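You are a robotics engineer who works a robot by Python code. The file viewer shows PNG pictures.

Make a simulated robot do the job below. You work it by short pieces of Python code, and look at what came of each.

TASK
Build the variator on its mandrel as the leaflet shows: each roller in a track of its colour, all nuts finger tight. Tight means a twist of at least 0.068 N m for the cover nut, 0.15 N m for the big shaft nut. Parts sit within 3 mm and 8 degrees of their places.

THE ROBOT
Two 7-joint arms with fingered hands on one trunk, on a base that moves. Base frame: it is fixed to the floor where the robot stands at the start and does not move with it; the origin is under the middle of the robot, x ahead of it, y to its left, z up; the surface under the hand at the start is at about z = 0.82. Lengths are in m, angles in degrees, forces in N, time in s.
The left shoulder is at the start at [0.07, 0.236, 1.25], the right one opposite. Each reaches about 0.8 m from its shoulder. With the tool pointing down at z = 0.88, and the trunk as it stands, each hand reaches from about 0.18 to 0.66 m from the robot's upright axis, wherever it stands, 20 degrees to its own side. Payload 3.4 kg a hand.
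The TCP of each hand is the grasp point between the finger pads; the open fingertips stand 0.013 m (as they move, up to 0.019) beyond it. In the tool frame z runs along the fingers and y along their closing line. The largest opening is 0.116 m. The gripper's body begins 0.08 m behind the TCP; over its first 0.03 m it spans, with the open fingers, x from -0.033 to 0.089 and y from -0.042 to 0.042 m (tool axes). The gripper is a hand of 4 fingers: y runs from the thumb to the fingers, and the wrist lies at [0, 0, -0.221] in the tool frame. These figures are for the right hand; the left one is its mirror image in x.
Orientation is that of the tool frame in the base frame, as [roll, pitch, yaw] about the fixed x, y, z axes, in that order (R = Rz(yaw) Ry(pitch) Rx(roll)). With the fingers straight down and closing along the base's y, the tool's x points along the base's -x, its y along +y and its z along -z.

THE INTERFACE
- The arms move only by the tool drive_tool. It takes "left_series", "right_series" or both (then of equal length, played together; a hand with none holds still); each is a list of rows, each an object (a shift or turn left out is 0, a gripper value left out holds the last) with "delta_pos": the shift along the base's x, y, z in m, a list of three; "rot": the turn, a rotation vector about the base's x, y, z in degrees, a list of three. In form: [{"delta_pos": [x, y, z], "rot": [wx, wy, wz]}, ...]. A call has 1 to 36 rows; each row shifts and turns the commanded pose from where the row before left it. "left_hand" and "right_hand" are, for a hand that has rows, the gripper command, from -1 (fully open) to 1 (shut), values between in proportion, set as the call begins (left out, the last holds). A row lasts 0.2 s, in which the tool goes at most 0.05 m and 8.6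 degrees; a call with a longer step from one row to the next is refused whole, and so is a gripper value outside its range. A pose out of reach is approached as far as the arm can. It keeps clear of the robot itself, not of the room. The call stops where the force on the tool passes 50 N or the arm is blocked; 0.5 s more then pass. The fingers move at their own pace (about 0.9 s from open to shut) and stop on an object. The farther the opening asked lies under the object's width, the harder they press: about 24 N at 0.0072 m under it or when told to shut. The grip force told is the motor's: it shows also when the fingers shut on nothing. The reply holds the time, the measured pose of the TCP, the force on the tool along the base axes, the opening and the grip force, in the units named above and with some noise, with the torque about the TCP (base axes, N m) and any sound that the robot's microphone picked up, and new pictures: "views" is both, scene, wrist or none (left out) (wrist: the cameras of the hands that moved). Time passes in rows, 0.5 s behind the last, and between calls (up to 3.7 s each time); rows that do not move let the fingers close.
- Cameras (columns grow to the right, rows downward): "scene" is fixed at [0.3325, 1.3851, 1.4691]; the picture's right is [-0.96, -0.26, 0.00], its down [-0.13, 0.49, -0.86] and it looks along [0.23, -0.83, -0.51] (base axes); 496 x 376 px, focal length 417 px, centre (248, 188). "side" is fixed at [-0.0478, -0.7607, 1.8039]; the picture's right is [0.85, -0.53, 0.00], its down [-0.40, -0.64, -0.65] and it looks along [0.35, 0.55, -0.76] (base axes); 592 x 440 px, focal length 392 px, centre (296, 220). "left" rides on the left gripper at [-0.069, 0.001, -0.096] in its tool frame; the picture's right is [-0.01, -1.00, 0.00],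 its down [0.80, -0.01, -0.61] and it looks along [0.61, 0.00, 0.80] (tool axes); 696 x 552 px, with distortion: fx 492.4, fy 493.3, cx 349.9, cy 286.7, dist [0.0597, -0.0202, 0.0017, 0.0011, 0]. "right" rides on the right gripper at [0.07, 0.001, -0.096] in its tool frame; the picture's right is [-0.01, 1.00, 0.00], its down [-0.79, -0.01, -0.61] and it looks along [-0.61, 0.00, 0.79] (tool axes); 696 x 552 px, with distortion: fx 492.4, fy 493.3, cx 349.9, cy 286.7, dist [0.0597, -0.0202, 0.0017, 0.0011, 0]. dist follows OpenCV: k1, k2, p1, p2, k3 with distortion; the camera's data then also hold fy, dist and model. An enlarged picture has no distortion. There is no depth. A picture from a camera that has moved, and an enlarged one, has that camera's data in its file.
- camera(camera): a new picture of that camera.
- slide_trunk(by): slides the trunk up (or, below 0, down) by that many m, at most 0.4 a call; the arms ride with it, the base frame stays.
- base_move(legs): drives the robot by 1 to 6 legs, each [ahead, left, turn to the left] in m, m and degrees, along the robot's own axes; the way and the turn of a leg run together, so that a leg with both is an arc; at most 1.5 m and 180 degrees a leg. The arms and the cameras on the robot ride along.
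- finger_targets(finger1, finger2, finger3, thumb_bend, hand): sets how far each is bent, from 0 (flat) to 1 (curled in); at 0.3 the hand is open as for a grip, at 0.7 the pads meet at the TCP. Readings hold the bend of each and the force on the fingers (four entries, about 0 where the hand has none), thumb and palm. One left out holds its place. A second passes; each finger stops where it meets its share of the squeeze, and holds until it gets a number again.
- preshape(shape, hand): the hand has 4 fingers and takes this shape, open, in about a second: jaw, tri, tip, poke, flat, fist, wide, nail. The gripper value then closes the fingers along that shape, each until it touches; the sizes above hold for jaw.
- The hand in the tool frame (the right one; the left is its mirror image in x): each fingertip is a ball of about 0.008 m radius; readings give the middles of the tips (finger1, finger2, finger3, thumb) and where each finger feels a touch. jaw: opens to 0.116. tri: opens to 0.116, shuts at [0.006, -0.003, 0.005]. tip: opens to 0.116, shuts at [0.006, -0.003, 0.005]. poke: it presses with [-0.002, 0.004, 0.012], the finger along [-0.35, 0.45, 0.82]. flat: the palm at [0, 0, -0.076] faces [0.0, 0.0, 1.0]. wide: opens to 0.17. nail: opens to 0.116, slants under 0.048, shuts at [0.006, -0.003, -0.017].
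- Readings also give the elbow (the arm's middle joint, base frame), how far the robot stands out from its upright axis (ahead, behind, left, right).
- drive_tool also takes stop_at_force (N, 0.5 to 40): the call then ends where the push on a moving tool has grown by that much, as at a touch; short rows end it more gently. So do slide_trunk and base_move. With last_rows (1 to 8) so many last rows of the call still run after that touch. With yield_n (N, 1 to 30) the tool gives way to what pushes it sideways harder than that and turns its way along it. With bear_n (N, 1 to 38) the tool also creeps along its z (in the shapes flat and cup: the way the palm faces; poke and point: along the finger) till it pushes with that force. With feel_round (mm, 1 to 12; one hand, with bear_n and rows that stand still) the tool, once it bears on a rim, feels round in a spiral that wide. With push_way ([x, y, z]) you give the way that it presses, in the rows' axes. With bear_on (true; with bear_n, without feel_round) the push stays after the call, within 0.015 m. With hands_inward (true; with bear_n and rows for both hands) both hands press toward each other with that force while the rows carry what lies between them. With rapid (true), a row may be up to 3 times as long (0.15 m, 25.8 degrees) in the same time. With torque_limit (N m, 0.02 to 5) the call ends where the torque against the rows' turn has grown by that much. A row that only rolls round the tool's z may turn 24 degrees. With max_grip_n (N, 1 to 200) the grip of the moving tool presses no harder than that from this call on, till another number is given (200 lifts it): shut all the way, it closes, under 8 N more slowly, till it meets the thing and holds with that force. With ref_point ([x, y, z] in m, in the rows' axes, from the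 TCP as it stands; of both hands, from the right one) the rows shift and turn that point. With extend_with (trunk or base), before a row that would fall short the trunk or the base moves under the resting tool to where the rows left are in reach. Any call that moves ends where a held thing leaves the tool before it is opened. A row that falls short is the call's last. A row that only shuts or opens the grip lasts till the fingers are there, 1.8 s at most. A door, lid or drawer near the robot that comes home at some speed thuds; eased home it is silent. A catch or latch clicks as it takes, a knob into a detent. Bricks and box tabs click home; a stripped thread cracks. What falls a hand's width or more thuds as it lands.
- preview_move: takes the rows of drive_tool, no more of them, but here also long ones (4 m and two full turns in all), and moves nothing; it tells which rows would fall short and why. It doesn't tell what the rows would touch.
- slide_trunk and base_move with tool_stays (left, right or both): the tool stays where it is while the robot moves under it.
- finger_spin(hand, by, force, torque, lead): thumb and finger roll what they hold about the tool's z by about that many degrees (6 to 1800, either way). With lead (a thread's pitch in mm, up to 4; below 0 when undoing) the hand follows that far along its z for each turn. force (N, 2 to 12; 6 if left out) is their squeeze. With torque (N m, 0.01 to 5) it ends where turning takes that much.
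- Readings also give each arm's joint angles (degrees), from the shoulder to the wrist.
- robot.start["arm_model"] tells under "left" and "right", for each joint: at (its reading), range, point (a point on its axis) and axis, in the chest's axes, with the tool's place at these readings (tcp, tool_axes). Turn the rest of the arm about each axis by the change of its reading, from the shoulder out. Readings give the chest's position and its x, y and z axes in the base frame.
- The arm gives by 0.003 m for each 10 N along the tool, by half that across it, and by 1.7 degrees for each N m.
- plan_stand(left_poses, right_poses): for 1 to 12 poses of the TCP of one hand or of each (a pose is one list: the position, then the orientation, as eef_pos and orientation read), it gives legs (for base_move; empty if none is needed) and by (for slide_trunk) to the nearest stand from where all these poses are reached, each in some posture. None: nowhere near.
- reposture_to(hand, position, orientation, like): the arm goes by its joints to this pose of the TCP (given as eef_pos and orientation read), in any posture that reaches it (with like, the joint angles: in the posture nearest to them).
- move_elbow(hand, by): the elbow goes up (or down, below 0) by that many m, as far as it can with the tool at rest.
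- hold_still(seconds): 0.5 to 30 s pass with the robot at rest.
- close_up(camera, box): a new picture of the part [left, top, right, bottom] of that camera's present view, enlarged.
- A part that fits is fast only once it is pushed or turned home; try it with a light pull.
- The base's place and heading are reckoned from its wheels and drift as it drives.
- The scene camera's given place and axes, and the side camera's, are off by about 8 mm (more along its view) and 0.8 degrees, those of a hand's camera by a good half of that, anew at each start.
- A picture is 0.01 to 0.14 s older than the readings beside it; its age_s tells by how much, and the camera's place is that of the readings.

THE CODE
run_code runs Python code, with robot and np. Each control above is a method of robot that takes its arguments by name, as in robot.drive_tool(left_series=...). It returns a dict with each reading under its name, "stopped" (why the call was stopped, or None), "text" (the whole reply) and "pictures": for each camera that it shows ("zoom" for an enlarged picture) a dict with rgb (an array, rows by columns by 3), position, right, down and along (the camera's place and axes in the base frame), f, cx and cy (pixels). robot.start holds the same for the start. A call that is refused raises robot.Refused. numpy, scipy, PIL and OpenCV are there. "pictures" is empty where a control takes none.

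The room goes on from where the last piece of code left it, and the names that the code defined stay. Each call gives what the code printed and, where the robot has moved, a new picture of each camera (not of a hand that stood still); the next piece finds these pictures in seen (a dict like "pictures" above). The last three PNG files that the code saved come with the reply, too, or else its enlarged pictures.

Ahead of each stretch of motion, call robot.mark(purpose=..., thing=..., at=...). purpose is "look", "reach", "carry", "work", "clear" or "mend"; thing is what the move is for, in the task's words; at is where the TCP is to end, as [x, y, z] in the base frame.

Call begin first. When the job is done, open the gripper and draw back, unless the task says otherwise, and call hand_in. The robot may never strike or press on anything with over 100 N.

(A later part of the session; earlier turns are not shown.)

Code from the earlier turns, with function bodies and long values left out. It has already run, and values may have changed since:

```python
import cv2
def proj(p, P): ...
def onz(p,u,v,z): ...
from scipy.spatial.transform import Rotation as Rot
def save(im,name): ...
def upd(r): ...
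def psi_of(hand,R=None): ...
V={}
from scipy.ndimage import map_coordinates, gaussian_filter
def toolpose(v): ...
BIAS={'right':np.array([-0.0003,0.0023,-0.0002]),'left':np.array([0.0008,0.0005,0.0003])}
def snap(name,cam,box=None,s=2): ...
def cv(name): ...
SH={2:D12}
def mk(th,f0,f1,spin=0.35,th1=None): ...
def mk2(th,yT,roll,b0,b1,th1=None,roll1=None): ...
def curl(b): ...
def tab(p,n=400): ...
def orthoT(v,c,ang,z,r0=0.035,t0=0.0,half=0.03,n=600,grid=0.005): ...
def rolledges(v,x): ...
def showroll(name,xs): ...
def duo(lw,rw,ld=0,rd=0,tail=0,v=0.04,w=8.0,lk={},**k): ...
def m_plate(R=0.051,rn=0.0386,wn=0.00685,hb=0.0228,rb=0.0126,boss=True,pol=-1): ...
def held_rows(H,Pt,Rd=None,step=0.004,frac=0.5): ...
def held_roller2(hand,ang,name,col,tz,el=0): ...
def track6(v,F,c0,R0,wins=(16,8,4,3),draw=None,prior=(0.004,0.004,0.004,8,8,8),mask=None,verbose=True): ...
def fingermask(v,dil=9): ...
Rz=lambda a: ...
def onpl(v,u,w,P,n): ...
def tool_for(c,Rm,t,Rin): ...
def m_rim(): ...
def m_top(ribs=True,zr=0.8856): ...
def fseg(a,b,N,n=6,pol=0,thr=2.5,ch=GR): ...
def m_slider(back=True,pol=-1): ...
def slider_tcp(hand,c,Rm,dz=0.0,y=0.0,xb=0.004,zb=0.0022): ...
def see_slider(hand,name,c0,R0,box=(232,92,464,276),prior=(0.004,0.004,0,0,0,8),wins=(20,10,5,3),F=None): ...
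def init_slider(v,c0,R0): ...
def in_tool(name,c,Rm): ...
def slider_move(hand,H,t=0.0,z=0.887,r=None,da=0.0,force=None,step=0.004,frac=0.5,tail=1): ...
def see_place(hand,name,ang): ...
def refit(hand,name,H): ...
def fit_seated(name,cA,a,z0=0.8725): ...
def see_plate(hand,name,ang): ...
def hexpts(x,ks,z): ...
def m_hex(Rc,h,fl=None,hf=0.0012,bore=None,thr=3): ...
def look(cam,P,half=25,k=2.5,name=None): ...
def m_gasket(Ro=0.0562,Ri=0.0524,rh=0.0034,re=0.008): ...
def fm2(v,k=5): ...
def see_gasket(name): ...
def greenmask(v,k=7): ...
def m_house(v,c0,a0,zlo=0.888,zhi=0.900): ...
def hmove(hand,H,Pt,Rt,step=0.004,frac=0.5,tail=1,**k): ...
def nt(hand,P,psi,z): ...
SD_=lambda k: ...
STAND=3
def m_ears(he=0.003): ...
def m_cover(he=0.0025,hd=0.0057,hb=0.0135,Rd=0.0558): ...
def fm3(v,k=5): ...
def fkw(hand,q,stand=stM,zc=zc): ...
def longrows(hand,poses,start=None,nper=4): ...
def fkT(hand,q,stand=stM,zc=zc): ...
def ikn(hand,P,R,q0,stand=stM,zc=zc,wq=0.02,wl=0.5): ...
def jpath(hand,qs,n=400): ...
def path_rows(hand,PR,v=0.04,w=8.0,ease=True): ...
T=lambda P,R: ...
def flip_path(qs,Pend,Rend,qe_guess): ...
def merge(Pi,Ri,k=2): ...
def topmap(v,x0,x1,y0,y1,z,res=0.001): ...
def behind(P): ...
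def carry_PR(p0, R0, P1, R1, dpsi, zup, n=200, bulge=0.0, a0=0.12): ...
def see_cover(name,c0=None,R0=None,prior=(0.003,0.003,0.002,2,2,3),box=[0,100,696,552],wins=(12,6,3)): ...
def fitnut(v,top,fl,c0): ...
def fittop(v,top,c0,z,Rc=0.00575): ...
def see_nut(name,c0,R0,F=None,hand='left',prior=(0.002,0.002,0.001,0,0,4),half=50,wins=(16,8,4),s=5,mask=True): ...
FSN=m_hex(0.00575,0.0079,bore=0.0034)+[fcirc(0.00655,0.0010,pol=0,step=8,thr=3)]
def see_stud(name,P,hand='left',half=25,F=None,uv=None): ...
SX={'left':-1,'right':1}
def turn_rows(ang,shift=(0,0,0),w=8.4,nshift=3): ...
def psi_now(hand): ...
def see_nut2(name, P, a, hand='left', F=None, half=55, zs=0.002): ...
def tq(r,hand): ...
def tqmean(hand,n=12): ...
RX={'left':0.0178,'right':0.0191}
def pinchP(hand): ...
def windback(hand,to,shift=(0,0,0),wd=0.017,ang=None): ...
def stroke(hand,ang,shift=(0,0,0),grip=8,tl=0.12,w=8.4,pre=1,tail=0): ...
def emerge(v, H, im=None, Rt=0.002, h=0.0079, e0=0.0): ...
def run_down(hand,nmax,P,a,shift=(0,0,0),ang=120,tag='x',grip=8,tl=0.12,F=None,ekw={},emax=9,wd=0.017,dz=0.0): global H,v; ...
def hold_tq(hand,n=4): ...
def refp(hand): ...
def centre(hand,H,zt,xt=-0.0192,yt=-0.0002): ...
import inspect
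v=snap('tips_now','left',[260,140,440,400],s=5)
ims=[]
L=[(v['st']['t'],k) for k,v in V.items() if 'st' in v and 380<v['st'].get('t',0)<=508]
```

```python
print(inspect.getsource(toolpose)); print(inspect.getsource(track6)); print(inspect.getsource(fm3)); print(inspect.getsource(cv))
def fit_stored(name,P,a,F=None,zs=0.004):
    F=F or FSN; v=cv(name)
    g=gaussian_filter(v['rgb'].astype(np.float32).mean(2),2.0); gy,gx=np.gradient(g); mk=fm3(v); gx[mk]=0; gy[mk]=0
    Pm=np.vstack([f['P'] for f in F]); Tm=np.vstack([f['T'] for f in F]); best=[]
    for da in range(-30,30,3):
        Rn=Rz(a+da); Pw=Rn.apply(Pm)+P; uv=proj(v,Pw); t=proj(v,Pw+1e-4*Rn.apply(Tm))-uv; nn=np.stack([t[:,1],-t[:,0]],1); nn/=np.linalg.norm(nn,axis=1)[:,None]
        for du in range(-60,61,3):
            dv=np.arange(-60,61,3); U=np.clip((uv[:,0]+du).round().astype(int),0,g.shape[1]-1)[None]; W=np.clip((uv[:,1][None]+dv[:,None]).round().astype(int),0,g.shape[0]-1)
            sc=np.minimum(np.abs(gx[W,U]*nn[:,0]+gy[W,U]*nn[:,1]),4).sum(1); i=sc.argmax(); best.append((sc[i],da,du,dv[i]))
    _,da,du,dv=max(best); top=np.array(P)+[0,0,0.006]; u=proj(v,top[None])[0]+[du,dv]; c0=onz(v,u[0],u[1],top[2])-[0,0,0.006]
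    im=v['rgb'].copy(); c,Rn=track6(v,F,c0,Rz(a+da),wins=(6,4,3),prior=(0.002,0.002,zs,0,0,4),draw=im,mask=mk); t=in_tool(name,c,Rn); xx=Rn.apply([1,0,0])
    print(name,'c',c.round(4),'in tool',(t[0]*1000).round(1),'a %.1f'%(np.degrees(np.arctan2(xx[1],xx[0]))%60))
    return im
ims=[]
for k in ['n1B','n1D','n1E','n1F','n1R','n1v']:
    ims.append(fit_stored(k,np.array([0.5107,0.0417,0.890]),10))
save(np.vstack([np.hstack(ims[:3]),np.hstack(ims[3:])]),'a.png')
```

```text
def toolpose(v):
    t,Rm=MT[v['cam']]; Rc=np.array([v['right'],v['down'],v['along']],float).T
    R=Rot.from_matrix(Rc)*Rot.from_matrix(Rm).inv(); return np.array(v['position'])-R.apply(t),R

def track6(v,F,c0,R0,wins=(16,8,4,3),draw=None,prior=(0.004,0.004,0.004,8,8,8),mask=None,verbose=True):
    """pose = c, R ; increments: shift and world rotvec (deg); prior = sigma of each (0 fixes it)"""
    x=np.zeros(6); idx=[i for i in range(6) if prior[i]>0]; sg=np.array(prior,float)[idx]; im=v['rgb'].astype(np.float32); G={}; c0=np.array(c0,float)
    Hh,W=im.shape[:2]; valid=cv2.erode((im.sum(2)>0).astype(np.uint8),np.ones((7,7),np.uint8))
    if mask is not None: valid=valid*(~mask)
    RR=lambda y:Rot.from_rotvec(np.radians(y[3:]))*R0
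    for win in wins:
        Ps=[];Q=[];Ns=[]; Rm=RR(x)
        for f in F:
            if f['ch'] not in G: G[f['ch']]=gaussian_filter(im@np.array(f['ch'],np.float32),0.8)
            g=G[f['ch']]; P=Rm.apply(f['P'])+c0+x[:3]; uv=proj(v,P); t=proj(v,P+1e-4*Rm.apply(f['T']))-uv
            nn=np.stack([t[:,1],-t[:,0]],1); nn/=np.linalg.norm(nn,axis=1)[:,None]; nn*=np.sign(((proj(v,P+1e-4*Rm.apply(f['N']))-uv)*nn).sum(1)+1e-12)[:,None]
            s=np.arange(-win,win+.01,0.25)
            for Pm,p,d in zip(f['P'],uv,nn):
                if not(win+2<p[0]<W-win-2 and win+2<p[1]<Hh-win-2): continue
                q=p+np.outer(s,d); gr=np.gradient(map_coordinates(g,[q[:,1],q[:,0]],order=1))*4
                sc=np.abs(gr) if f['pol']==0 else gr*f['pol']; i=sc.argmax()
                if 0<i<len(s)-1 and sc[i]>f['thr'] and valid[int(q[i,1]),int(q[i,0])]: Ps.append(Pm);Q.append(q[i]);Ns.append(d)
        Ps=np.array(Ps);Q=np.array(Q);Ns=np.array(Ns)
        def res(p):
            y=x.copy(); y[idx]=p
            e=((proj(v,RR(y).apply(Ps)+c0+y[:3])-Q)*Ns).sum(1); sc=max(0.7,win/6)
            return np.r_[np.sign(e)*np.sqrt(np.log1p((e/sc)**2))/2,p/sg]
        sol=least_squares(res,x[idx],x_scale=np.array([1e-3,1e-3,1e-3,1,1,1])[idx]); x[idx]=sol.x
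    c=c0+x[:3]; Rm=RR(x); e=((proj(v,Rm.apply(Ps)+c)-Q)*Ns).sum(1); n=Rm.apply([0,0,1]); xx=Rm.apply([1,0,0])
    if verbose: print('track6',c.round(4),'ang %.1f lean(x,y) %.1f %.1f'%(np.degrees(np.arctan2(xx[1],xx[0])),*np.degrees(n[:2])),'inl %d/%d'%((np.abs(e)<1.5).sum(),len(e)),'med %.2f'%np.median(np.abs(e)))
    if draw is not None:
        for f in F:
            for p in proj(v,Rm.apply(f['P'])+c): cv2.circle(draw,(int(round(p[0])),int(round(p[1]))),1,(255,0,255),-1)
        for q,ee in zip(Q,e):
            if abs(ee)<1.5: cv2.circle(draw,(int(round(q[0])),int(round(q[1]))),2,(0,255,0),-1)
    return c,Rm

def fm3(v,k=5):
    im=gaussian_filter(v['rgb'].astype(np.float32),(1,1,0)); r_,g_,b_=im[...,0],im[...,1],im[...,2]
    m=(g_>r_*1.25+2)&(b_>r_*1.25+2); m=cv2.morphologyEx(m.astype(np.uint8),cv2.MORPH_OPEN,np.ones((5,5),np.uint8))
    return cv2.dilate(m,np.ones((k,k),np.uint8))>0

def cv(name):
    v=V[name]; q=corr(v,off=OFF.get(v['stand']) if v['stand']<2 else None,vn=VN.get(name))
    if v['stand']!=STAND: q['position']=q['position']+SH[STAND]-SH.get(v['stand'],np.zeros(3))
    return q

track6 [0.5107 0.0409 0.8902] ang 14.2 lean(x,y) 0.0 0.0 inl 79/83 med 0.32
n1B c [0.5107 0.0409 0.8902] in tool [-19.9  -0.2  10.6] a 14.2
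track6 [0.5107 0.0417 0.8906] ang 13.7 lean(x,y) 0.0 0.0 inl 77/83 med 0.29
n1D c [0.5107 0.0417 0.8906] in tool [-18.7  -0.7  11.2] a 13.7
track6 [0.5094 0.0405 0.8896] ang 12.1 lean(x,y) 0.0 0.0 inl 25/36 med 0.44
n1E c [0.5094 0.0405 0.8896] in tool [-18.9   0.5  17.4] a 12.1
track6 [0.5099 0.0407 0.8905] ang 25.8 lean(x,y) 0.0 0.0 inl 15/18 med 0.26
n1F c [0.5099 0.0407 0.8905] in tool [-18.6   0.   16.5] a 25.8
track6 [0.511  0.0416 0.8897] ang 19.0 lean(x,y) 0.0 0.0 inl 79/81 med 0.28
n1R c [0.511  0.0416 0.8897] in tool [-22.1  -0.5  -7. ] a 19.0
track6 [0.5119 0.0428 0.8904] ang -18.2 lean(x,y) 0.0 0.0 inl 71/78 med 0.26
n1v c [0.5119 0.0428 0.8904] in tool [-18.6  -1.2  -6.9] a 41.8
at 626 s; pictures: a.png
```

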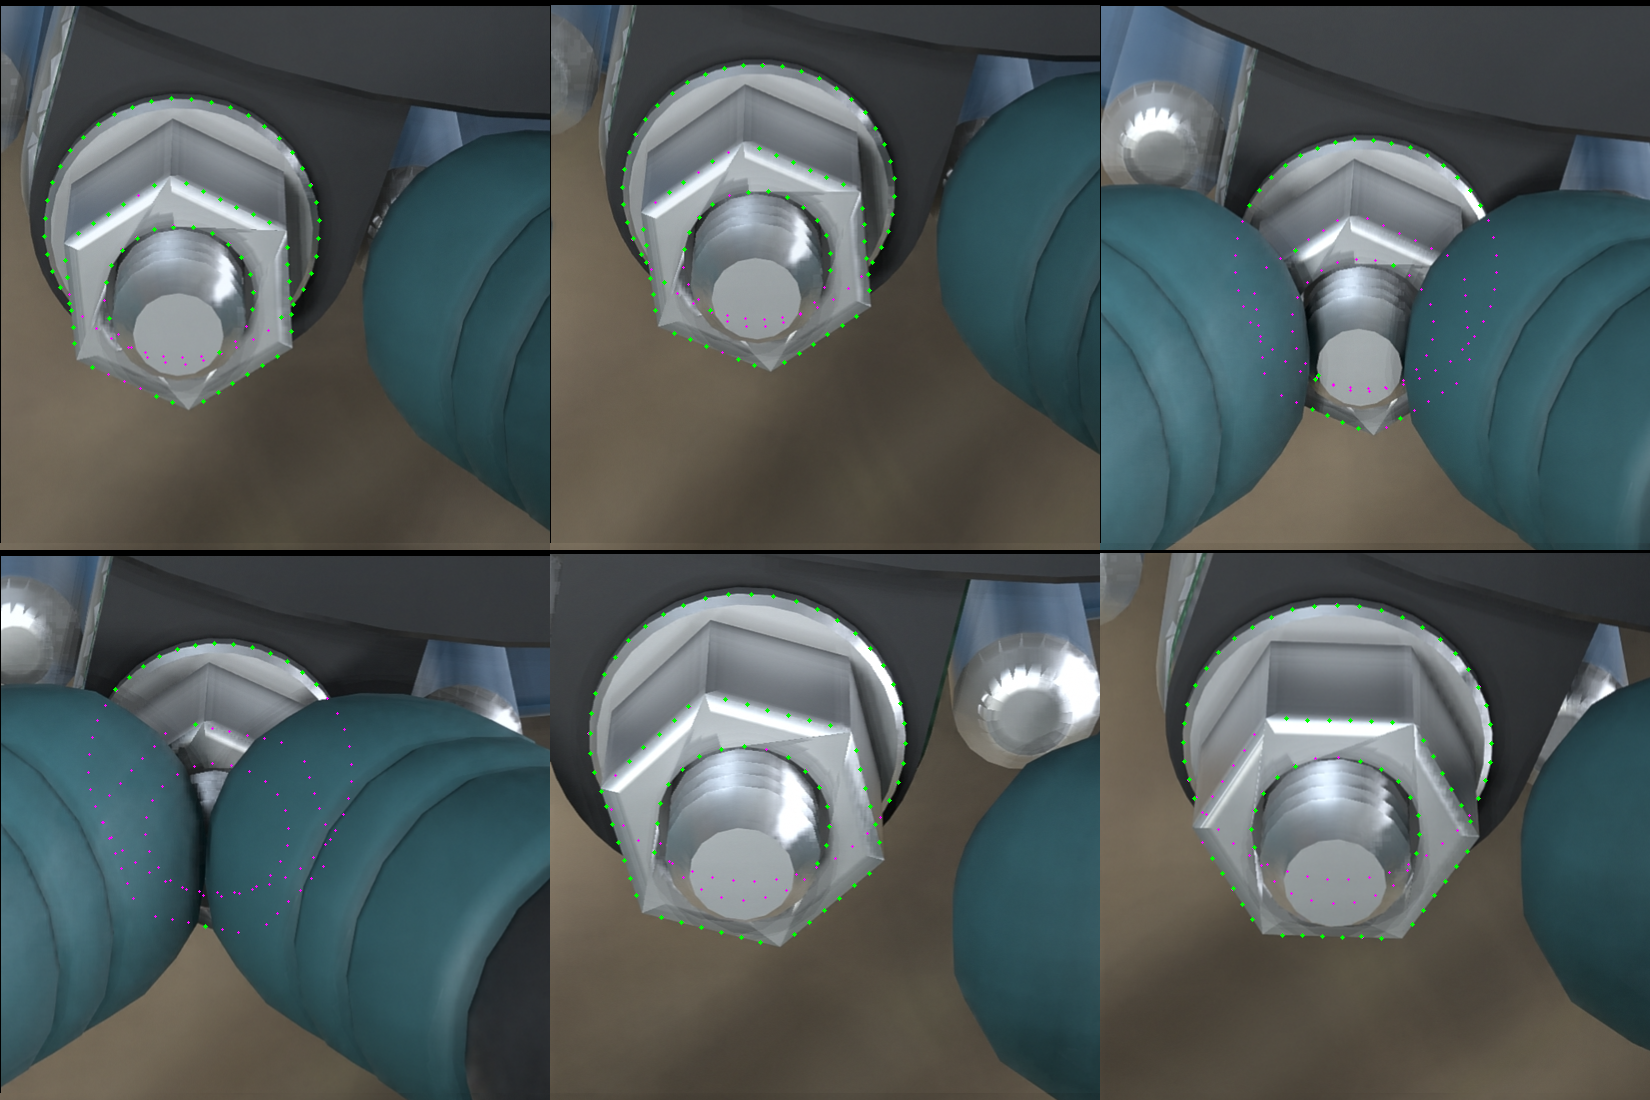

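```python
seenT=set(); out=[]
for k,v in V.items():
    s=v.get('st')
    if not s or 'text' not in s: continue
    for h in ('left','right'):
        if h+'_touch' in s['text'] and (s['t'],h) not in seenT:
            seenT.add((s['t'],h)); T=s[h+'_touch']; Fp=s[h+'_fingertips']; ff=s[h+'_finger forces']
            for i,tp in enumerate(T):
                if tp is None: continue
                d=(np.array(tp)-Fp[i])*1000; sg=-np.sign(Fp[i][1])
                out.append((s['t'],k,h,s[h+'_shape'],i,round(Fp[i][1]*1000,1),round(Fp[i][2]*1000,1),'dx %.1f in %.1f down %.1f r %.1f'%(d[0],d[1]*sg,d[2],np.linalg.norm(d)),ff[i if i<3 else 4],s[h+'_gripper_force'],s[h+'_contact_force'][2]))
for o in sorted(out): print(*o)
```

```text
1 r 6.3 4.3 4.9 0.1
250.4 l68 left tip 0 16.3 4.2 dx -0.2 in 5.8 down -0.9 r 5.9 4.8 5.2 3.1
250.4 l68 left tip 3 -15.4 3.6 dx -0.4 in 5.0 down 0.5 r 5.0 5.4 5.2 3.1
251.4 l69 left tip 0 16.3 4.2 dx 0.2 in 6.4 down 0.2 r 6.4 5.3 4.8 2.1
251.4 l69 left tip 3 -15.1 3.7 dx -0.5 in 4.8 down -0.4 r 4.8 4.7 4.8 2.1
253.0 l70 left tip 0 16.3 4.2 dx 0.7 in 6.2 down 0.4 r 6.3 4.7 5.0 0.9
253.0 l70 left tip 3 -16.4 3.9 dx -1.9 in 7.1 down 0.1 r 7.4 4.6 5.0 0.9
253.8 l71 left tip 0 16.3 4.2 dx 0.8 in 6.0 down 0.2 r 6.1 4.7 4.5 -0.8
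253.8 l71 left tip 3 -16.4 3.9 dx -0.6 in 6.3 down 0.7 r 6.4 4.8 4.5 -0.8
255.0 l72 left tip 0 16.3 4.2 dx 1.1 in 4.8 down 0.2 r 4.9 5.2 4.6 0.4
255.0 l72 left tip 3 -16.4 3.9 dx -0.4 in 6.0 down -0.3 r 6.0 5.0 4.6 0.4
257.0 l73 left tip 0 16.9 4.1 dx 5.2 in -5.6 down 4.7 r 9.0 1.8 0.1 0.8
257.0 l73 left tip 3 -19.1 4.1 dx 6.7 in -1.2 down 4.1 r 7.9 0.5 0.1 0.8
267.1 r74 right nail 0 16.4 -18.7 dx -1.8 in 6.4 down 1.8 r 6.9 5.9 5.7 1.7
267.1 r74 right nail 3 -14.8 -17.9 dx -1.0 in 4.7 down 0.9 r 4.9 5.5 5.7 1.7
271.0 l76 right nail 0 16.4 -18.7 dx -0.7 in 6.3 down -0.1 r 6.3 4.6 6.2 0.7
271.0 l76 right nail 3 -14.8 -17.9 dx -0.9 in 6.2 down 0.3 r 6.3 4.5 6.2 0.7
272.3 l77 right nail 0 16.4 -18.7 dx -0.4 in 6.1 down 0.6 r 6.1 4.5 6.1 0.1
272.3 l77 right nail 3 -14.8 -17.9 dx -0.1 in 4.8 down -0.3 r 4.8 4.6 6.1 0.1
274.4 l78 left tip 0 57.6 6.0 dx 2.1 in 5.0 down -0.6 r 5.5 5.7 6.1 0.2
274.4 l78 left tip 1 59.3 5.0 dx -2.0 in 6.6 down -0.3 r 6.9 5.4 6.1 0.2
274.4 l78 left tip 2 -58.3 4.8 dx -2.1 in 6.0 down -0.1 r 6.4 5.3 6.1 0.2
274.4 l78 left tip 3 -57.4 4.3 dx 1.7 in 5.2 down 0.4 r 5.5 5.6 6.1 0.2
274.4 l78 right nail 0 14.3 -18.4 dx -0.8 in 4.8 down 0.4 r 4.9 4.3 5.7 0.2
274.4 l78 right nail 3 -15.9 -17.3 dx -0.1 in 6.5 down 0.3 r 6.5 4.3 5.7 0.2
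278.3 l79 left tip 0 57.6 6.0 dx 2.2 in 5.4 down -1.4 r 6.0 5.5 5.9 -0.1
278.3 l79 left tip 1 59.3 5.0 dx -1.8 in 6.5 down 0.4 r 6.8 5.2 5.9 -0.1
278.3 l79 left tip 2 -58.3 4.8 dx -2.0 in 6.0 down -0.2 r 6.3 5.3 5.9 -0.1
278.3 l79 left tip 3 -57.4 4.3 dx 1.1 in 5.1 down 0.5 r 5.2 5.5 5.9 -0.1
278.3 l79 right nail 0 16.8 -18.3 dx 0.1 in 6.8 down 0.9 r 6.9 5.6 6.0 -0.8
278.3 l79 right nail 3 -15.2 -18.7 dx -1.9 in 5.1 down 0.9 r 5.5 5.7 6.0 -0.8
279.6 l80 left tip 0 57.6 6.0 dx 1.8 in 4.4 down -1.2 r 4.9 5.5 6.3 -0.2
279.6 l80 left tip 1 59.3 5.0 dx -1.6 in 6.5 down -0.7 r 6.7 5.3 6.3 -0.2
279.6 l80 left tip 2 -58.3 4.8 dx -1.9 in 5.1 down -0.3 r 5.5 5.2 6.3 -0.2
279.6 l80 left tip 3 -57.4 4.3 dx 1.5 in 5.7 down 0.7 r 5.9 5.5 6.3 -0.2
279.6 l80 right nail 0 16.8 -18.3 dx -0.3 in 6.8 down 0.4 r 6.8 4.8 6.4 -0.6
279.6 l80 right nail 3 -15.2 -18.7 dx -1.4 in 6.0 down 0.6 r 6.2 4.8 6.4 -0.6
281.2 l81 left tip 0 57.6 6.0 dx 2.2 in 4.3 down -0.4 r 4.8 5.2 5.7 -0.1
281.2 l81 left tip 1 59.3 5.0 dx -1.9 in 6.1 down 0.1 r 6.4 5.5 5.7 -0.1
281.2 l81 left tip 2 -58.3 4.8 dx -2.6 in 5.2 down 0.3 r 5.8 4.8 5.7 -0.1
281.2 l81 left tip 3 -57.0 5.1 dx 3.4 in 4.1 down 0.1 r 5.3 5.9 5.7 -0.1
281.2 l81 right nail 0 16.8 -18.3 dx 0.0 in 7.2 down 0.7 r 7.2 4.9 5.9 -0.3
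281.2 l81 right nail 3 -15.2 -18.7 dx -1.7 in 6.0 down 1.0 r 6.3 4.9 5.9 -0.3
283.7 l82 right nail 0 13.1 -17.1 dx 0.6 in 2.7 down -0.9 r 2.9 4.1 6.1 -0.1
283.7 l82 right nail 3 -14.3 -18.8 dx -0.6 in 5.4 down 1.1 r 5.5 4.2 6.1 -0.1
285.1 l83 right nail 0 13.1 -17.1 dx 1.2 in 2.9 down -0.5 r 3.2 4.0 5.7 0.0
285.1 l83 right nail 3 -14.3 -18.8 dx -0.8 in 4.8 down 1.0 r 5.0 4.1 5.7 0.0
287.2 l84 right nail 0 13.1 -17.1 dx 0.2 in 2.7 down -0.3 r 2.7 4.2 5.9 0.4
287.2 l84 right nail 3 -14.3 -18.8 dx -0.6 in 5.6 down 0.9 r 5.7 4.1 5.9 0.4
294.6 r77 right nail 1 24.5 -16.3 dx -2.8 in 1.8 down 8.2 r 8.8 0.7 0.0 0.9
294.6 r77 right nail 3 -25.3 -16.8 dx -6.1 in 1.9 down 8.6 r 10.7 0.6 0.0 0.9
299.1 l87 left tip 0 57.3 5.5 dx 1.2 in 3.5 down 3.0 r 4.8 3.7 5.1 3.4
299.1 l87 left tip 1 57.6 5.1 dx -1.7 in 4.5 down 2.5 r 5.4 3.4 5.1 3.4
299.1 l87 left tip 2 -57.9 5.4 dx -2.2 in 4.7 down 2.7 r 5.8 3.7 5.1 3.4
299.1 l87 left tip 3 -58.5 6.8 dx 1.5 in 5.9 down 1.4 r 6.2 2.5 5.1 3.4
304.4 l90 left tip 0 22.3 3.8 dx -2.2 in 4.5 down 1.8 r 5.3 8.2 8.2 4.0
304.4 l90 left tip 3 -23.2 4.6 dx 1.9 in 5.2 down 0.4 r 5.6 8.9 8.2 4.0
313.7 l94 left nail 0 24.1 -16.7 dx 1.0 in 3.6 down 5.9 r 7.0 1.8 0.1 3.7
313.7 l94 left nail 3 -25.3 -16.4 dx -1.2 in 3.4 down 6.3 r 7.3 2.4 0.1 3.7
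314.8 l95 left nail 0 22.5 -18.2 dx -0.7 in 5.8 down 1.6 r 6.1 9.6 11.6 1.2
314.8 l95 left nail 3 -23.3 -18.3 dx 0.4 in 4.6 down 1.6 r 4.9 9.6 11.6 1.2
324.0 l98 left tip 0 61.3 4.2 dx 0.1 in -2.6 down 6.6 r 7.1 5.7 0.5 18.8
324.0 l98 left tip 1 60.7 5.1 dx 0.7 in -4.0 down 7.2 r 8.3 7.2 0.5 18.8
324.0 l98 left tip 2 -60.4 5.0 dx 0.2 in -2.8 down 5.6 r 6.3 3.3 0.5 18.8
324.0 l98 left tip 3 -62.1 4.5 dx 0.2 in 0.1 down 6.1 r 6.1 3.1 0.5 18.8
325.7 cv20 left tip 0 58.0 5.1 dx 2.4 in 2.4 down 2.8 r 4.4 12.0 12.2 24.7
325.7 cv20 left tip 1 59.2 4.7 dx -1.6 in -0.7 down 4.6 r 4.9 15.3 12.2 24.7
325.7 cv20 left tip 2 -56.9 6.7 dx -1.5 in -0.2 down 3.4 r 3.7 10.9 12.2 24.7
325.7 cv20 left tip 3 -55.7 5.5 dx 2.5 in 2.8 down 2.7 r 4.6 10.4 12.2 24.7
336.9 cv24 left tip 1 31.5 4.6 dx 5.9 in 0.9 down 2.9 r 6.6 0.4 0.1 1.6
336.9 cv24 left tip 2 -31.9 5.9 dx 7.3 in 0.4 down 0.6 r 7.3 0.5 0.1 1.6
338.5 cv25 left tip 1 23.1 4.1 dx 1.4 in 3.6 down 2.8 r 4.8 13.3 10.4 9.7
338.5 cv25 left tip 2 -22.3 3.9 dx 1.9 in 2.9 down 2.9 r 4.5 12.4 10.4 9.7
340.4 cv26 left tip 1 22.2 4.3 dx 0.1 in 5.0 down 0.5 r 5.0 9.5 10.0 -0.6
340.4 cv26 left tip 2 -22.3 3.9 dx 0.0 in 5.0 down 1.0 r 5.1 9.5 10.0 -0.6
346.1 scene_t left tip 1 22.2 4.3 dx -0.4 in 5.1 down 1.2 r 5.3 9.5 10.1 -1.2
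346.1 scene_t left tip 2 -22.3 3.9 dx -0.1 in 4.3 down 1.2 r 4.5 9.6 10.1 -1.2
347.9 cv28 left tip 1 22.2 4.3 dx 0.4 in 4.6 down 0.4 r 4.6 9.5 9.8 -2.3
347.9 cv28 left tip 2 -22.3 3.9 dx 0.3 in 5.4 down 0.9 r 5.5 9.4 9.8 -2.3
350.6 cv29 left tip 1 11.6 1.6 dx 3.5 in 2.4 down 6.3 r 7.6 7.9 10.3 21.9
350.6 cv29 left tip 2 -11.5 2.0 dx 2.8 in 0.3 down 7.4 r 7.9 8.0 10.3 21.9
365.0 n1c left nail 0 11.3 -17.7 dx 0.5 in 5.4 down 2.5 r 6.0 7.6 5.3 3.9
365.0 n1c left nail 3 -10.0 -18.1 dx 0.2 in 4.4 down 2.5 r 5.1 8.4 5.3 3.9
369.4 n1g left nail 0 8.9 -17.9 dx 0.1 in 3.3 down 8.2 r 8.8 5.0 4.7 2.5
369.4 n1g left nail 3 -8.3 -18.7 dx 1.3 in 4.3 down 8.9 r 10.0 5.7 4.7 2.5
371.3 f1 left nail 0 8.9 -17.9 dx 1.1 in 2.5 down 8.8 r 9.2 4.0 5.0 -0.3
371.3 f1 left nail 3 -7.5 -17.6 dx 1.7 in 3.6 down 8.3 r 9.2 3.9 5.0 -0.3
375.7 n1i left nail 0 8.9 -17.9 dx 0.2 in 3.6 down 9.0 r 9.7 3.6 4.5 -0.5
375.7 n1i left nail 3 -7.0 -16.9 dx 0.1 in 2.4 down 7.5 r 7.9 3.5 4.5 -0.5
378.7 n1j left nail 0 8.9 -17.9 dx -1.0 in 4.4 down 8.4 r 9.5 3.7 4.7 0.1
378.7 n1j left nail 3 -7.0 -16.9 dx -0.4 in 2.0 down 7.7 r 8.0 4.5 4.7 0.1
390.6 n1m left nail 0 14.8 -17.0 dx 0.6 in 5.9 down -0.1 r 5.9 5.1 5.2 1.0
390.6 n1m left nail 3 -7.1 -18.1 dx -0.1 in 6.0 down 0.6 r 6.0 3.7 5.2 1.0
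400.1 n1o left nail 0 7.0 -19.1 dx -0.6 in 3.1 down 8.1 r 8.7 7.9 7.9 6.5
400.1 n1o left nail 3 -8.3 -17.8 dx -1.4 in 2.5 down 7.7 r 8.2 10.5 7.9 6.5
405.1 n1p left nail 3 -17.2 -16.8 dx -5.8 in 2.7 down 8.2 r 10.4 0.3 0.1 1.9
468.0 n1s0 left nail 3 -16.0 -18.4 dx -2.2 in 2.7 down 9.0 r 9.7 0.5 0.1 0.5
478.1 n1s1 left nail 3 -15.9 -18.0 dx -3.4 in 3.1 down 8.6 r 9.8 0.5 0.0 1.0
498.8 n1s3 left nail 3 -16.0 -18.1 dx -4.0 in 3.3 down 9.4 r 10.7 0.3 0.1 2.2
530.2 n1u left nail 3 -7.1 -19.1 dx 4.6 in 3.8 down 7.2 r 9.4 1.0 11.7 6.9
540.7 n1x left nail 3 -7.6 -17.4 dx 0.9 in 6.3 down 3.1 r 7.1 0.7 5.3 5.0
557.5 n1C left tip 3 -9.1 4.5 dx 2.3 in 5.8 down 2.8 r 6.8 0.8 4.7 12.4
563.5 n1F left tip 0 7.9 4.9 dx 0.6 in 4.9 down 4.6 r 6.7 1.4 5.2 13.9
563.5 n1F left tip 3 -7.2 3.9 dx -0.1 in 5.4 down 3.8 r 6.6 2.0 5.2 13.9
578.5 n1L left nail 0 9.6 -19.2 dx 2.3 in 5.5 down 3.0 r 6.7 1.2 5.2 18.1
578.5 n1L left nail 3 -6.8 -19.0 dx 1.3 in 5.7 down 3.2 r 6.7 1.1 5.2 18.1
600.0 e1 left nail 3 -7.2 -17.5 dx -0.1 in 3.8 down 4.3 r 5.7 0.3 5.2 10.6
615.8 n1S left nail 3 -8.1 -18.2 dx 1.1 in 5.6 down 6.9 r 9.0 2.6 4.9 10.4
at 626 s; pictures: none, as the robot has not moved
```

```python
for i in range(8):
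    q=robot.camera(camera='left')
    if i==0: print(q.keys())
    if 'left_eef_pos' not in q: break
    print(q['t'],q['left_eef_pos'],q['left_contact_force'],q['left_moment'],q['left_finger forces'],q['left_gripper_force'],q['left_fingertips'][0],q['left_fingertips'][3],q.get('left_touch'))
for i in range(6):
    q=upd(robot.hold_still(seconds=0.5))
    print(q['t'],q['left_eef_pos'],q['left_contact_force'],q['left_mean force'],q['left_moment'],q['left_finger forces'],q['left_gripper_force'],q['left_fingertips'][0],q['left_fingertips'][3],q.get('left_touch'))
```

```text
dict_keys(['stopped', 'text', 'taken', 'pictures'])
629.1 [0.5198, 0.0243, 0.8863] [-1.1, -1.5, 8.8] [-1.6, -2.01, 8.88] [0.17, 0.07, 0.03] [0.0, 0.1, 0.0, 0.1, 2.2, 0.1] 6.8 [-0.0195, 0.0081, -0.0191] [-0.0191, -0.0068, -0.0184] [None, None, None, [-0.0169, -0.0043, -0.013]]
629.7 [0.5198, 0.0241, 0.8862] [-0.7, -1.1, 6.6] [-1.49, -1.84, 8.46] [0.2, 0.05, 0.04] [0.0, 0.0, 0.1, 0.0, 1.0, 0.1] 7.1 [-0.0189, 0.0074, -0.0212] [-0.0191, -0.0068, -0.0184] [None, None, None, [-0.0171, -0.0039, -0.013]]
630.3 [0.5195, 0.024, 0.8865] [-0.8, -0.6, 3.8] [-1.47, -1.86, 9.0] [0.21, -0.15, -0.03] [0.1, 0.0, 0.0, 0.1, 2.8, 0.0] 7.7 [-0.0187, 0.0073, -0.0193] [-0.0191, -0.0068, -0.0184] [None, None, None, [-0.0172, -0.0045, -0.0108]]
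631.0 [0.5198, 0.0242, 0.8861] [-2.7, -2.8, 10.7] [-1.5, -1.94, 9.45] [0.15, 0.2, 0.12] [0.1, 0.0, 0.0, 0.0, 0.6, 0.0] 7.6 [-0.0186, 0.0056, -0.0207] [-0.0189, -0.0064, -0.0177] [None, None, None, [-0.0171, -0.0042, -0.014]]
631.6 [0.5196, 0.0241, 0.8861] [-1.1, -3.1, 7.2] [-1.23, -2.14, 9.15] [0.17, 0.06, 0.0] [0.0, 0.1, 0.1, 0.1, 0.8, 0.0] 7.1 [-0.0192, 0.0072, -0.0204] [-0.0182, -0.0075, -0.0175] [None, None, None, [-0.0173, -0.0048, -0.0135]]
632.2 [0.5199, 0.0244, 0.8863] [-1.7, -2.3, 8.2] [-1.14, -1.98, 8.82] [0.19, 0.14, 0.08] [0.1, 0.0, 0.0, 0.0, 1.2, 0.0] 4.5 [-0.0192, 0.0072, -0.0204] [-0.0182, -0.0075, -0.0175] [None, None, None, [-0.017, -0.0037, -0.0127]]
at 632 s; pictures: scene, side
```

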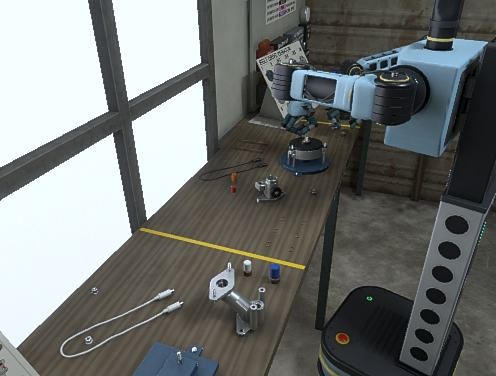

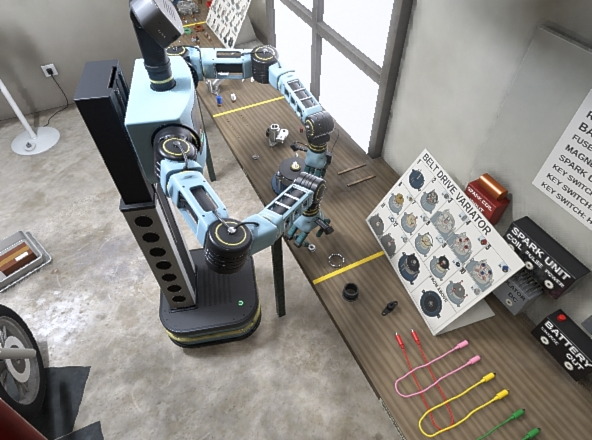

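```python
v=snap('full_now','left',None,s=1)
cand=[(k,V[k]['rgb'].shape,V[k]['st']['left_fingertips'][0]) for k in V if 'st' in V[k] and V[k].get('cam')=='left' and V[k]['st'].get('left_shape')=='tip' and V[k]['st']['left_fingertips'][0][1]<0.02]
print(cand[-40:])
def planeimg(name,x,S=10,yr=(-0.06,0.06),zr=(-0.05,0.025)):
    v=V[name]; p,R=toolpose(v); ys=np.arange(yr[0],yr[1],0.001/S); zs=np.arange(zr[0],zr[1],0.001/S); Y,Z=np.meshgrid(ys,zs)
    P=R.apply(np.stack([np.full(Y.size,x),Y.ravel(),Z.ravel()],1))+p; uv=proj(v,P).astype(np.float32)
    im=cv2.remap(v['rgb'],uv[:,0].reshape(Y.shape),uv[:,1].reshape(Y.shape),cv2.INTER_CUBIC)
    for f in v['st'][v['cam']+'_fingertips']:
        if abs(f[0]-x)<0.005: cv2.circle(im,(int((f[1]-yr[0])*1000*S),int((f[2]-zr[0])*1000*S)),4,(255,0,0),-1)
    return im
save(planeimg('full_now',0.019),'a.png')
```

```text
[('l45', (552, 696, 3), [-0.0195, 0.0182, 0.0035]), ('l64', (552, 696, 3), [-0.0193, 0.0163, 0.0042]), ('l65', (920, 1392, 3), [-0.0193, 0.0163, 0.0042]), ('l65z', (690, 696, 3), [-0.0193, 0.0163, 0.0042]), ('l65r', (552, 696, 3), [-0.0193, 0.0163, 0.0042]), ('l65g', (690, 900, 3), [-0.0193, 0.0163, 0.0042]), ('l66', (920, 1392, 3), [-0.0193, 0.0163, 0.0042]), ('l66z', (690, 696, 3), [-0.0193, 0.0163, 0.0042]), ('l67', (920, 1392, 3), [-0.0193, 0.0163, 0.0042]), ('l67z', (690, 696, 3), [-0.0193, 0.0163, 0.0042]), ('l68', (920, 1392, 3), [-0.0193, 0.0163, 0.0042]), ('l68z', (690, 696, 3), [-0.0193, 0.0163, 0.0042]), ('l69', (920, 1392, 3), [-0.0193, 0.0163, 0.0042]), ('l69z', (690, 696, 3), [-0.0193, 0.0163, 0.0042]), ('l69r', (552, 696, 3), [-0.0193, 0.0163, 0.0042]), ('l70', (920, 1392, 3), [-0.0193, 0.0163, 0.0042]), ('l70z', (690, 696, 3), [-0.0193, 0.0163, 0.0042]), ('l71', (920, 1392, 3), [-0.0193, 0.0163, 0.0042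]), ('l71z', (690, 696, 3), [-0.0193, 0.0163, 0.0042]), ('l72', (920, 1392, 3), [-0.0193, 0.0163, 0.0042]), ('l72z', (690, 696, 3), [-0.0193, 0.0163, 0.0042]), ('l73', (920, 1392, 3), [-0.0192, 0.0169, 0.0041]), ('l73z', (690, 696, 3), [-0.0192, 0.0169, 0.0041]), ('l73g', (666, 1080, 3), [-0.0192, 0.0169, 0.0041]), ('l74z', (552, 696, 3), [-0.0183, 0.0187, 0.0043]), ('l74', (920, 1392, 3), [-0.0183, 0.0187, 0.0043]), ('l91', (920, 1392, 3), [-0.0191, 0.0161, 0.0038]), ('cv25', (904, 1392, 3), [-0.019, 0.0047, 0.0004]), ('cv26', (904, 1392, 3), [-0.019, 0.0047, 0.0004]), ('cv27', (904, 1392, 3), [-0.019, 0.0047, 0.0004]), ('cv28', (904, 1392, 3), [-0.019, 0.0047, 0.0004]), ('cv29', (904, 1392, 3), [-0.019, 0.0047, 0.0004]), ('n1B', (550, 550, 3), [-0.0194, 0.016, 0.0045]), ('n1C', (550, 550, 3), [-0.0192, 0.0061, 0.0045]), ('n1D', (550, 550, 3), [-0.0191, 0.0167, 0.0042]), ('n1E', (550, 550, 3), [-0.0185, 0.0104, 0.0059]), ('n1F', (550, 550, 3), [-0.0193, 0.0079, 0.0049])]
at 633 s; pictures: a.png
```

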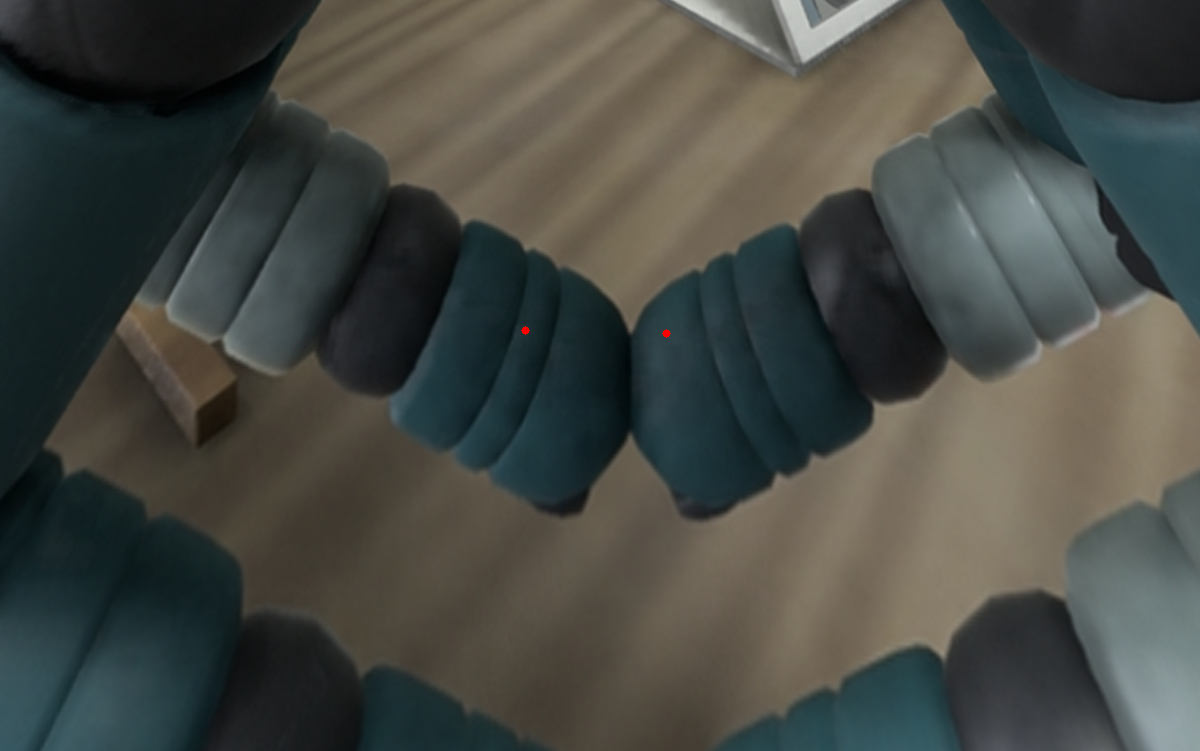

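```python
def planeimg(name,x,S=10,yr=(-0.06,0.06),zr=(-0.05,0.025)):
    v=cv(name); p,R=toolpose(V[name]); 
    if V[name]['stand']!=STAND: p=p+SH[STAND]-SH.get(V[name]['stand'],np.zeros(3))
    ys=np.arange(yr[0],yr[1],0.001/S); zs=np.arange(zr[0],zr[1],0.001/S); Y,Z=np.meshgrid(ys,zs)
    P=R.apply(np.stack([np.full(Y.size,x),Y.ravel(),Z.ravel()],1))+p; uv=proj(v,P).astype(np.float32)
    im=cv2.remap(v['rgb'],uv[:,0].reshape(Y.shape),uv[:,1].reshape(Y.shape),cv2.INTER_CUBIC)
    for f in V[name]['st'][V[name]['cam']+'_fingertips']:
        if abs(f[0]-x)<0.005: cv2.circle(im,(int((f[1]-yr[0])*1000*S),int((f[2]-zr[0])*1000*S)),4,(255,0,0),-1)
    return im
save(np.vstack([planeimg('full_now',0.019),planeimg('full_now',-0.019)]),'a.png')
save(np.vstack([planeimg('l74',0.019),planeimg('l74',-0.019)]),'b.png')
```

```text
at 633 s; pictures: a.png, b.png
```

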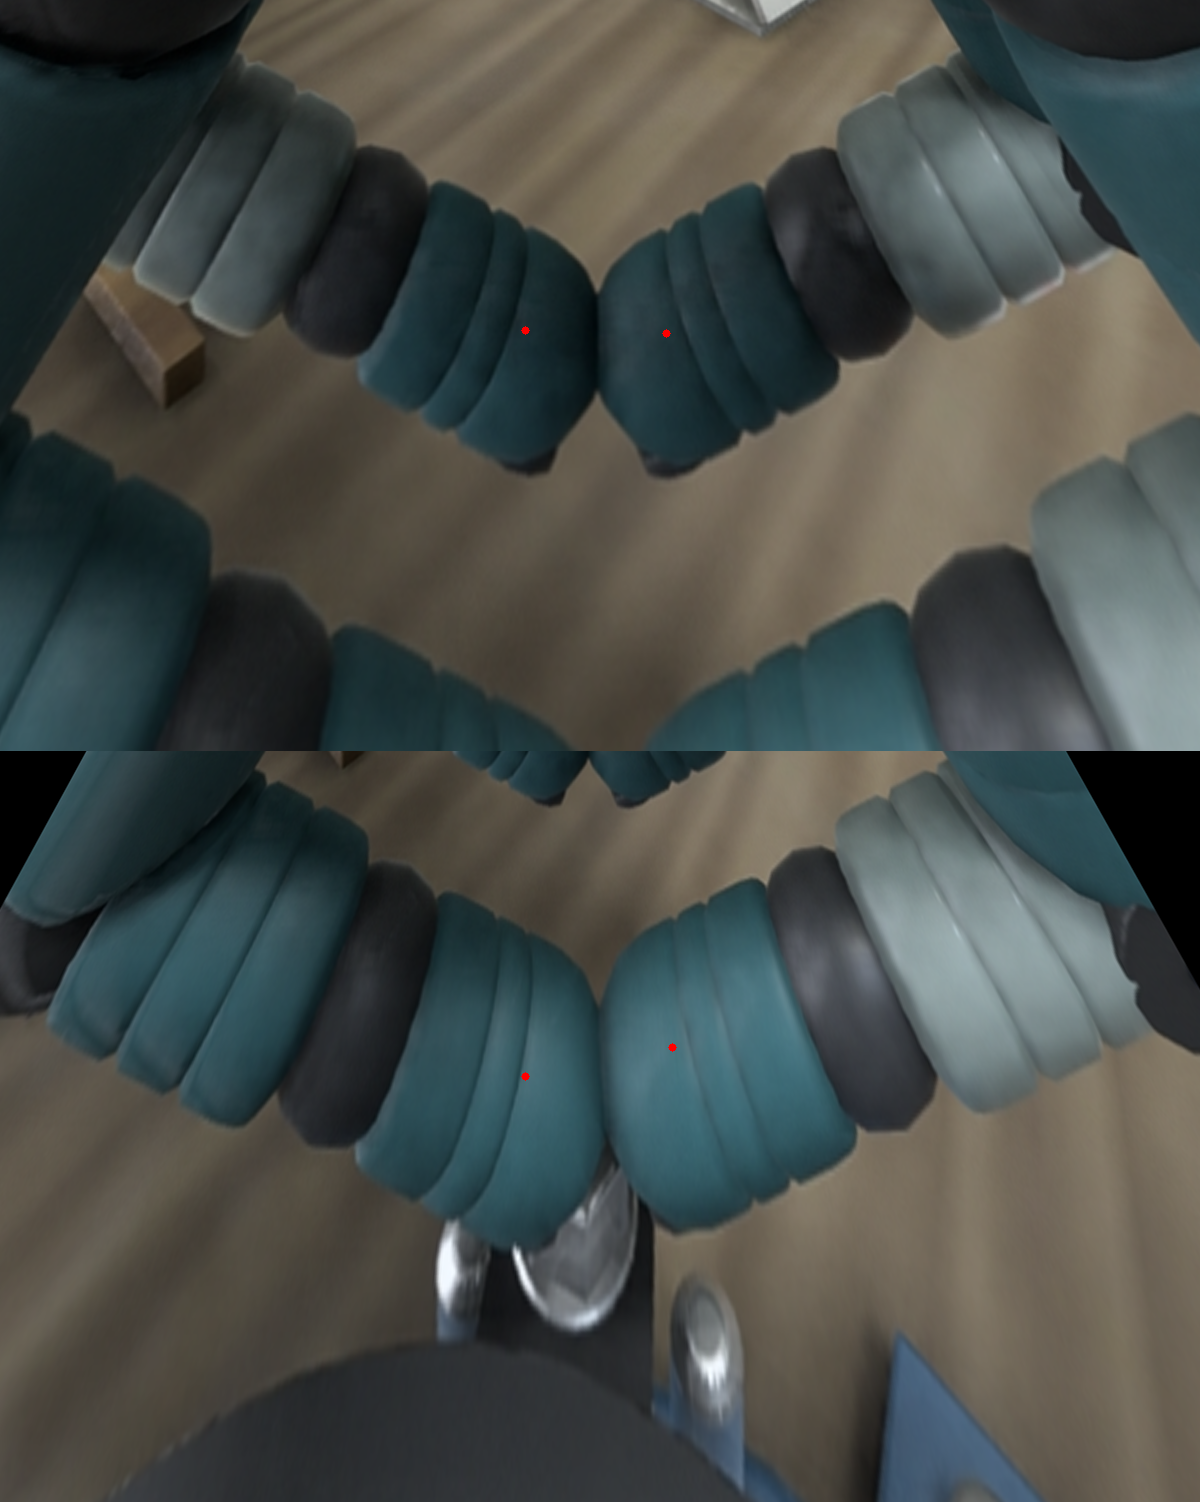

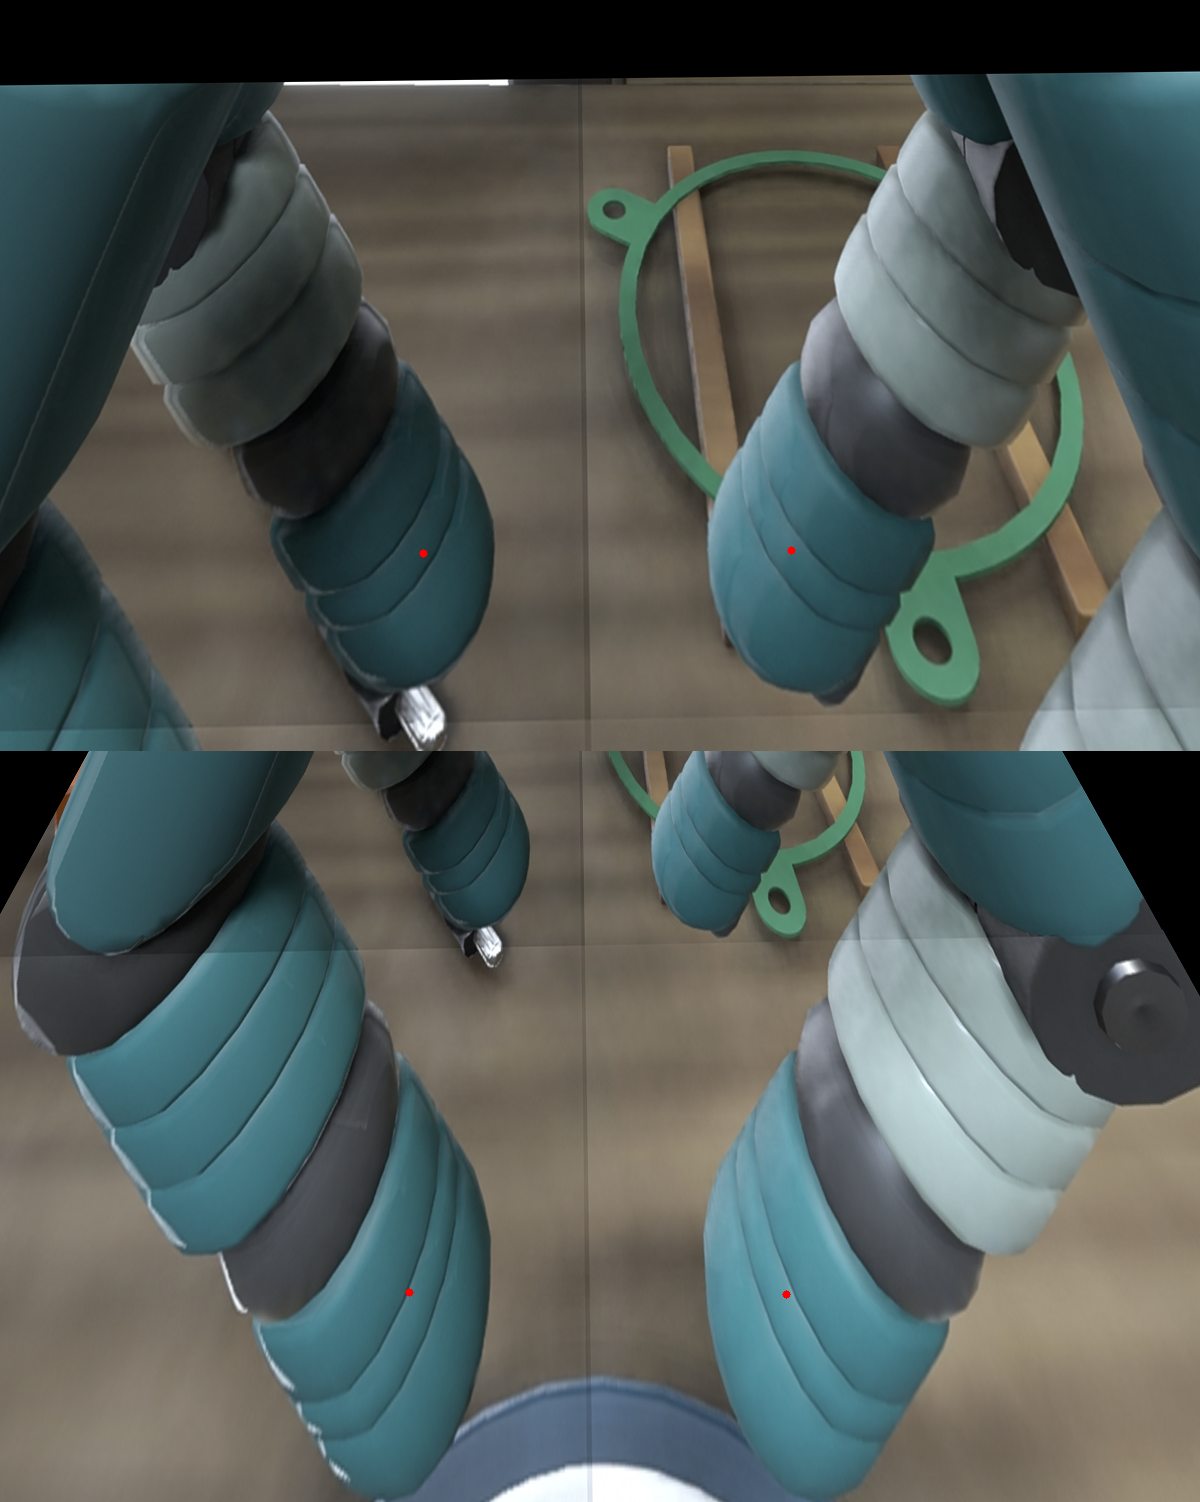

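```python
ims=[]
for k in ['e2','n1M','n1L','n1J','n1u','n1P','e1','n1y']:
    im=V[k]['rgb']; print(k,im.shape,V[k]['cam']); s=550/max(im.shape[:2]); im=cv2.resize(im,None,fx=s,fy=s); c=np.zeros((550,550,3),np.uint8); c[:im.shape[0],:im.shape[1]]=im[:550,:550]; cv2.putText(c,k,(10,30),0,1,(255,255,0),2); ims.append(c)
save(np.vstack([np.hstack(ims[:4]),np.hstack(ims[4:])]),'a.png')
print(V['n1M']['st']['text'])
```

```text
e2 (264, 264, 3) side
n1M (920, 920, 3) left
n1L (540, 540, 3) left
n1J (540, 540, 3) left
n1u (550, 550, 3) left
n1P (540, 540, 3) left
e1 (60, 60, 3) side
n1y (550, 550, 3) left
t: 581.4
left_eef_pos: [0.5164, 0.0279, 0.8685]
left_orientation: [-179.8, -0.6, -68.2]
left_contact_force: [-6.0, 13.4, -4.3]
left_moment: [-0.9, -0.41, 0.31]
left_width: 0.0001
left_gripper_force: 17.0
left_shape: nail
left_bend: [0.82, 0.78, 0.76, 0.57]
left_finger forces: [0.1, 0.0, 0.1, 0.0, 0.2, 0.0]
left_fingertips: [[-0.0182, 0.0018, -0.0272], [0.0184, 0.0042, -0.0182], [0.0189, -0.0059, -0.0173], [-0.0183, -0.0009, -0.0242]]
left_joint angles: [87.8, 1.2, -102.4, 73.8, -89.2, 77.0, 116.6]
left_elbow: [0.5089, 0.3281, 1.1533]
right_eef_pos: [0.3702, -0.1558, 0.8575]
right_orientation: [-179.7, -0.3, -78.5]
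right_contact_force: [0.1, -0.2, 0.5]
right_moment: [0.02, -0.01, 0.02]
right_width: 0.0341
right_gripper_force: 0.0
right_shape: nail
right_bend: [0.62, 0.62, 0.62, 0.48]
right_finger forces: [0.0, 0.0, 0.0, 0.0, 0.0, 0.0]
right_fingertips: [[0.019, 0.0248, -0.0168], [-0.0191, 0.0245, -0.0163], [-0.0195, -0.0236, -0.0179], [0.0195, -0.0253, -0.0168]]
right_joint angles: [75.0, 72.6, -91.1, 119.9, -102.2, 78.7, 15.1]
right_elbow: [0.0887, -0.259, 1.1436]
left joints allow a turn about the tool's z of: [280.0, -50.0]
trunk travel left (down, up): [-0.679, 0.261]
robot x, y, heading: [0.1079, 0.2601, -21.8]
stands out: [0.527, 0.263, 0.295, 0.553]
chest position: [0.1117, 0.2582, 1.173]
chest axes: [[0.9274, -0.374, -0.0009], [0.374, 0.9274, -0.0009], [0.0011, 0.0005, 1.0]]
at 633 s; pictures: none, as the robot has not moved
```

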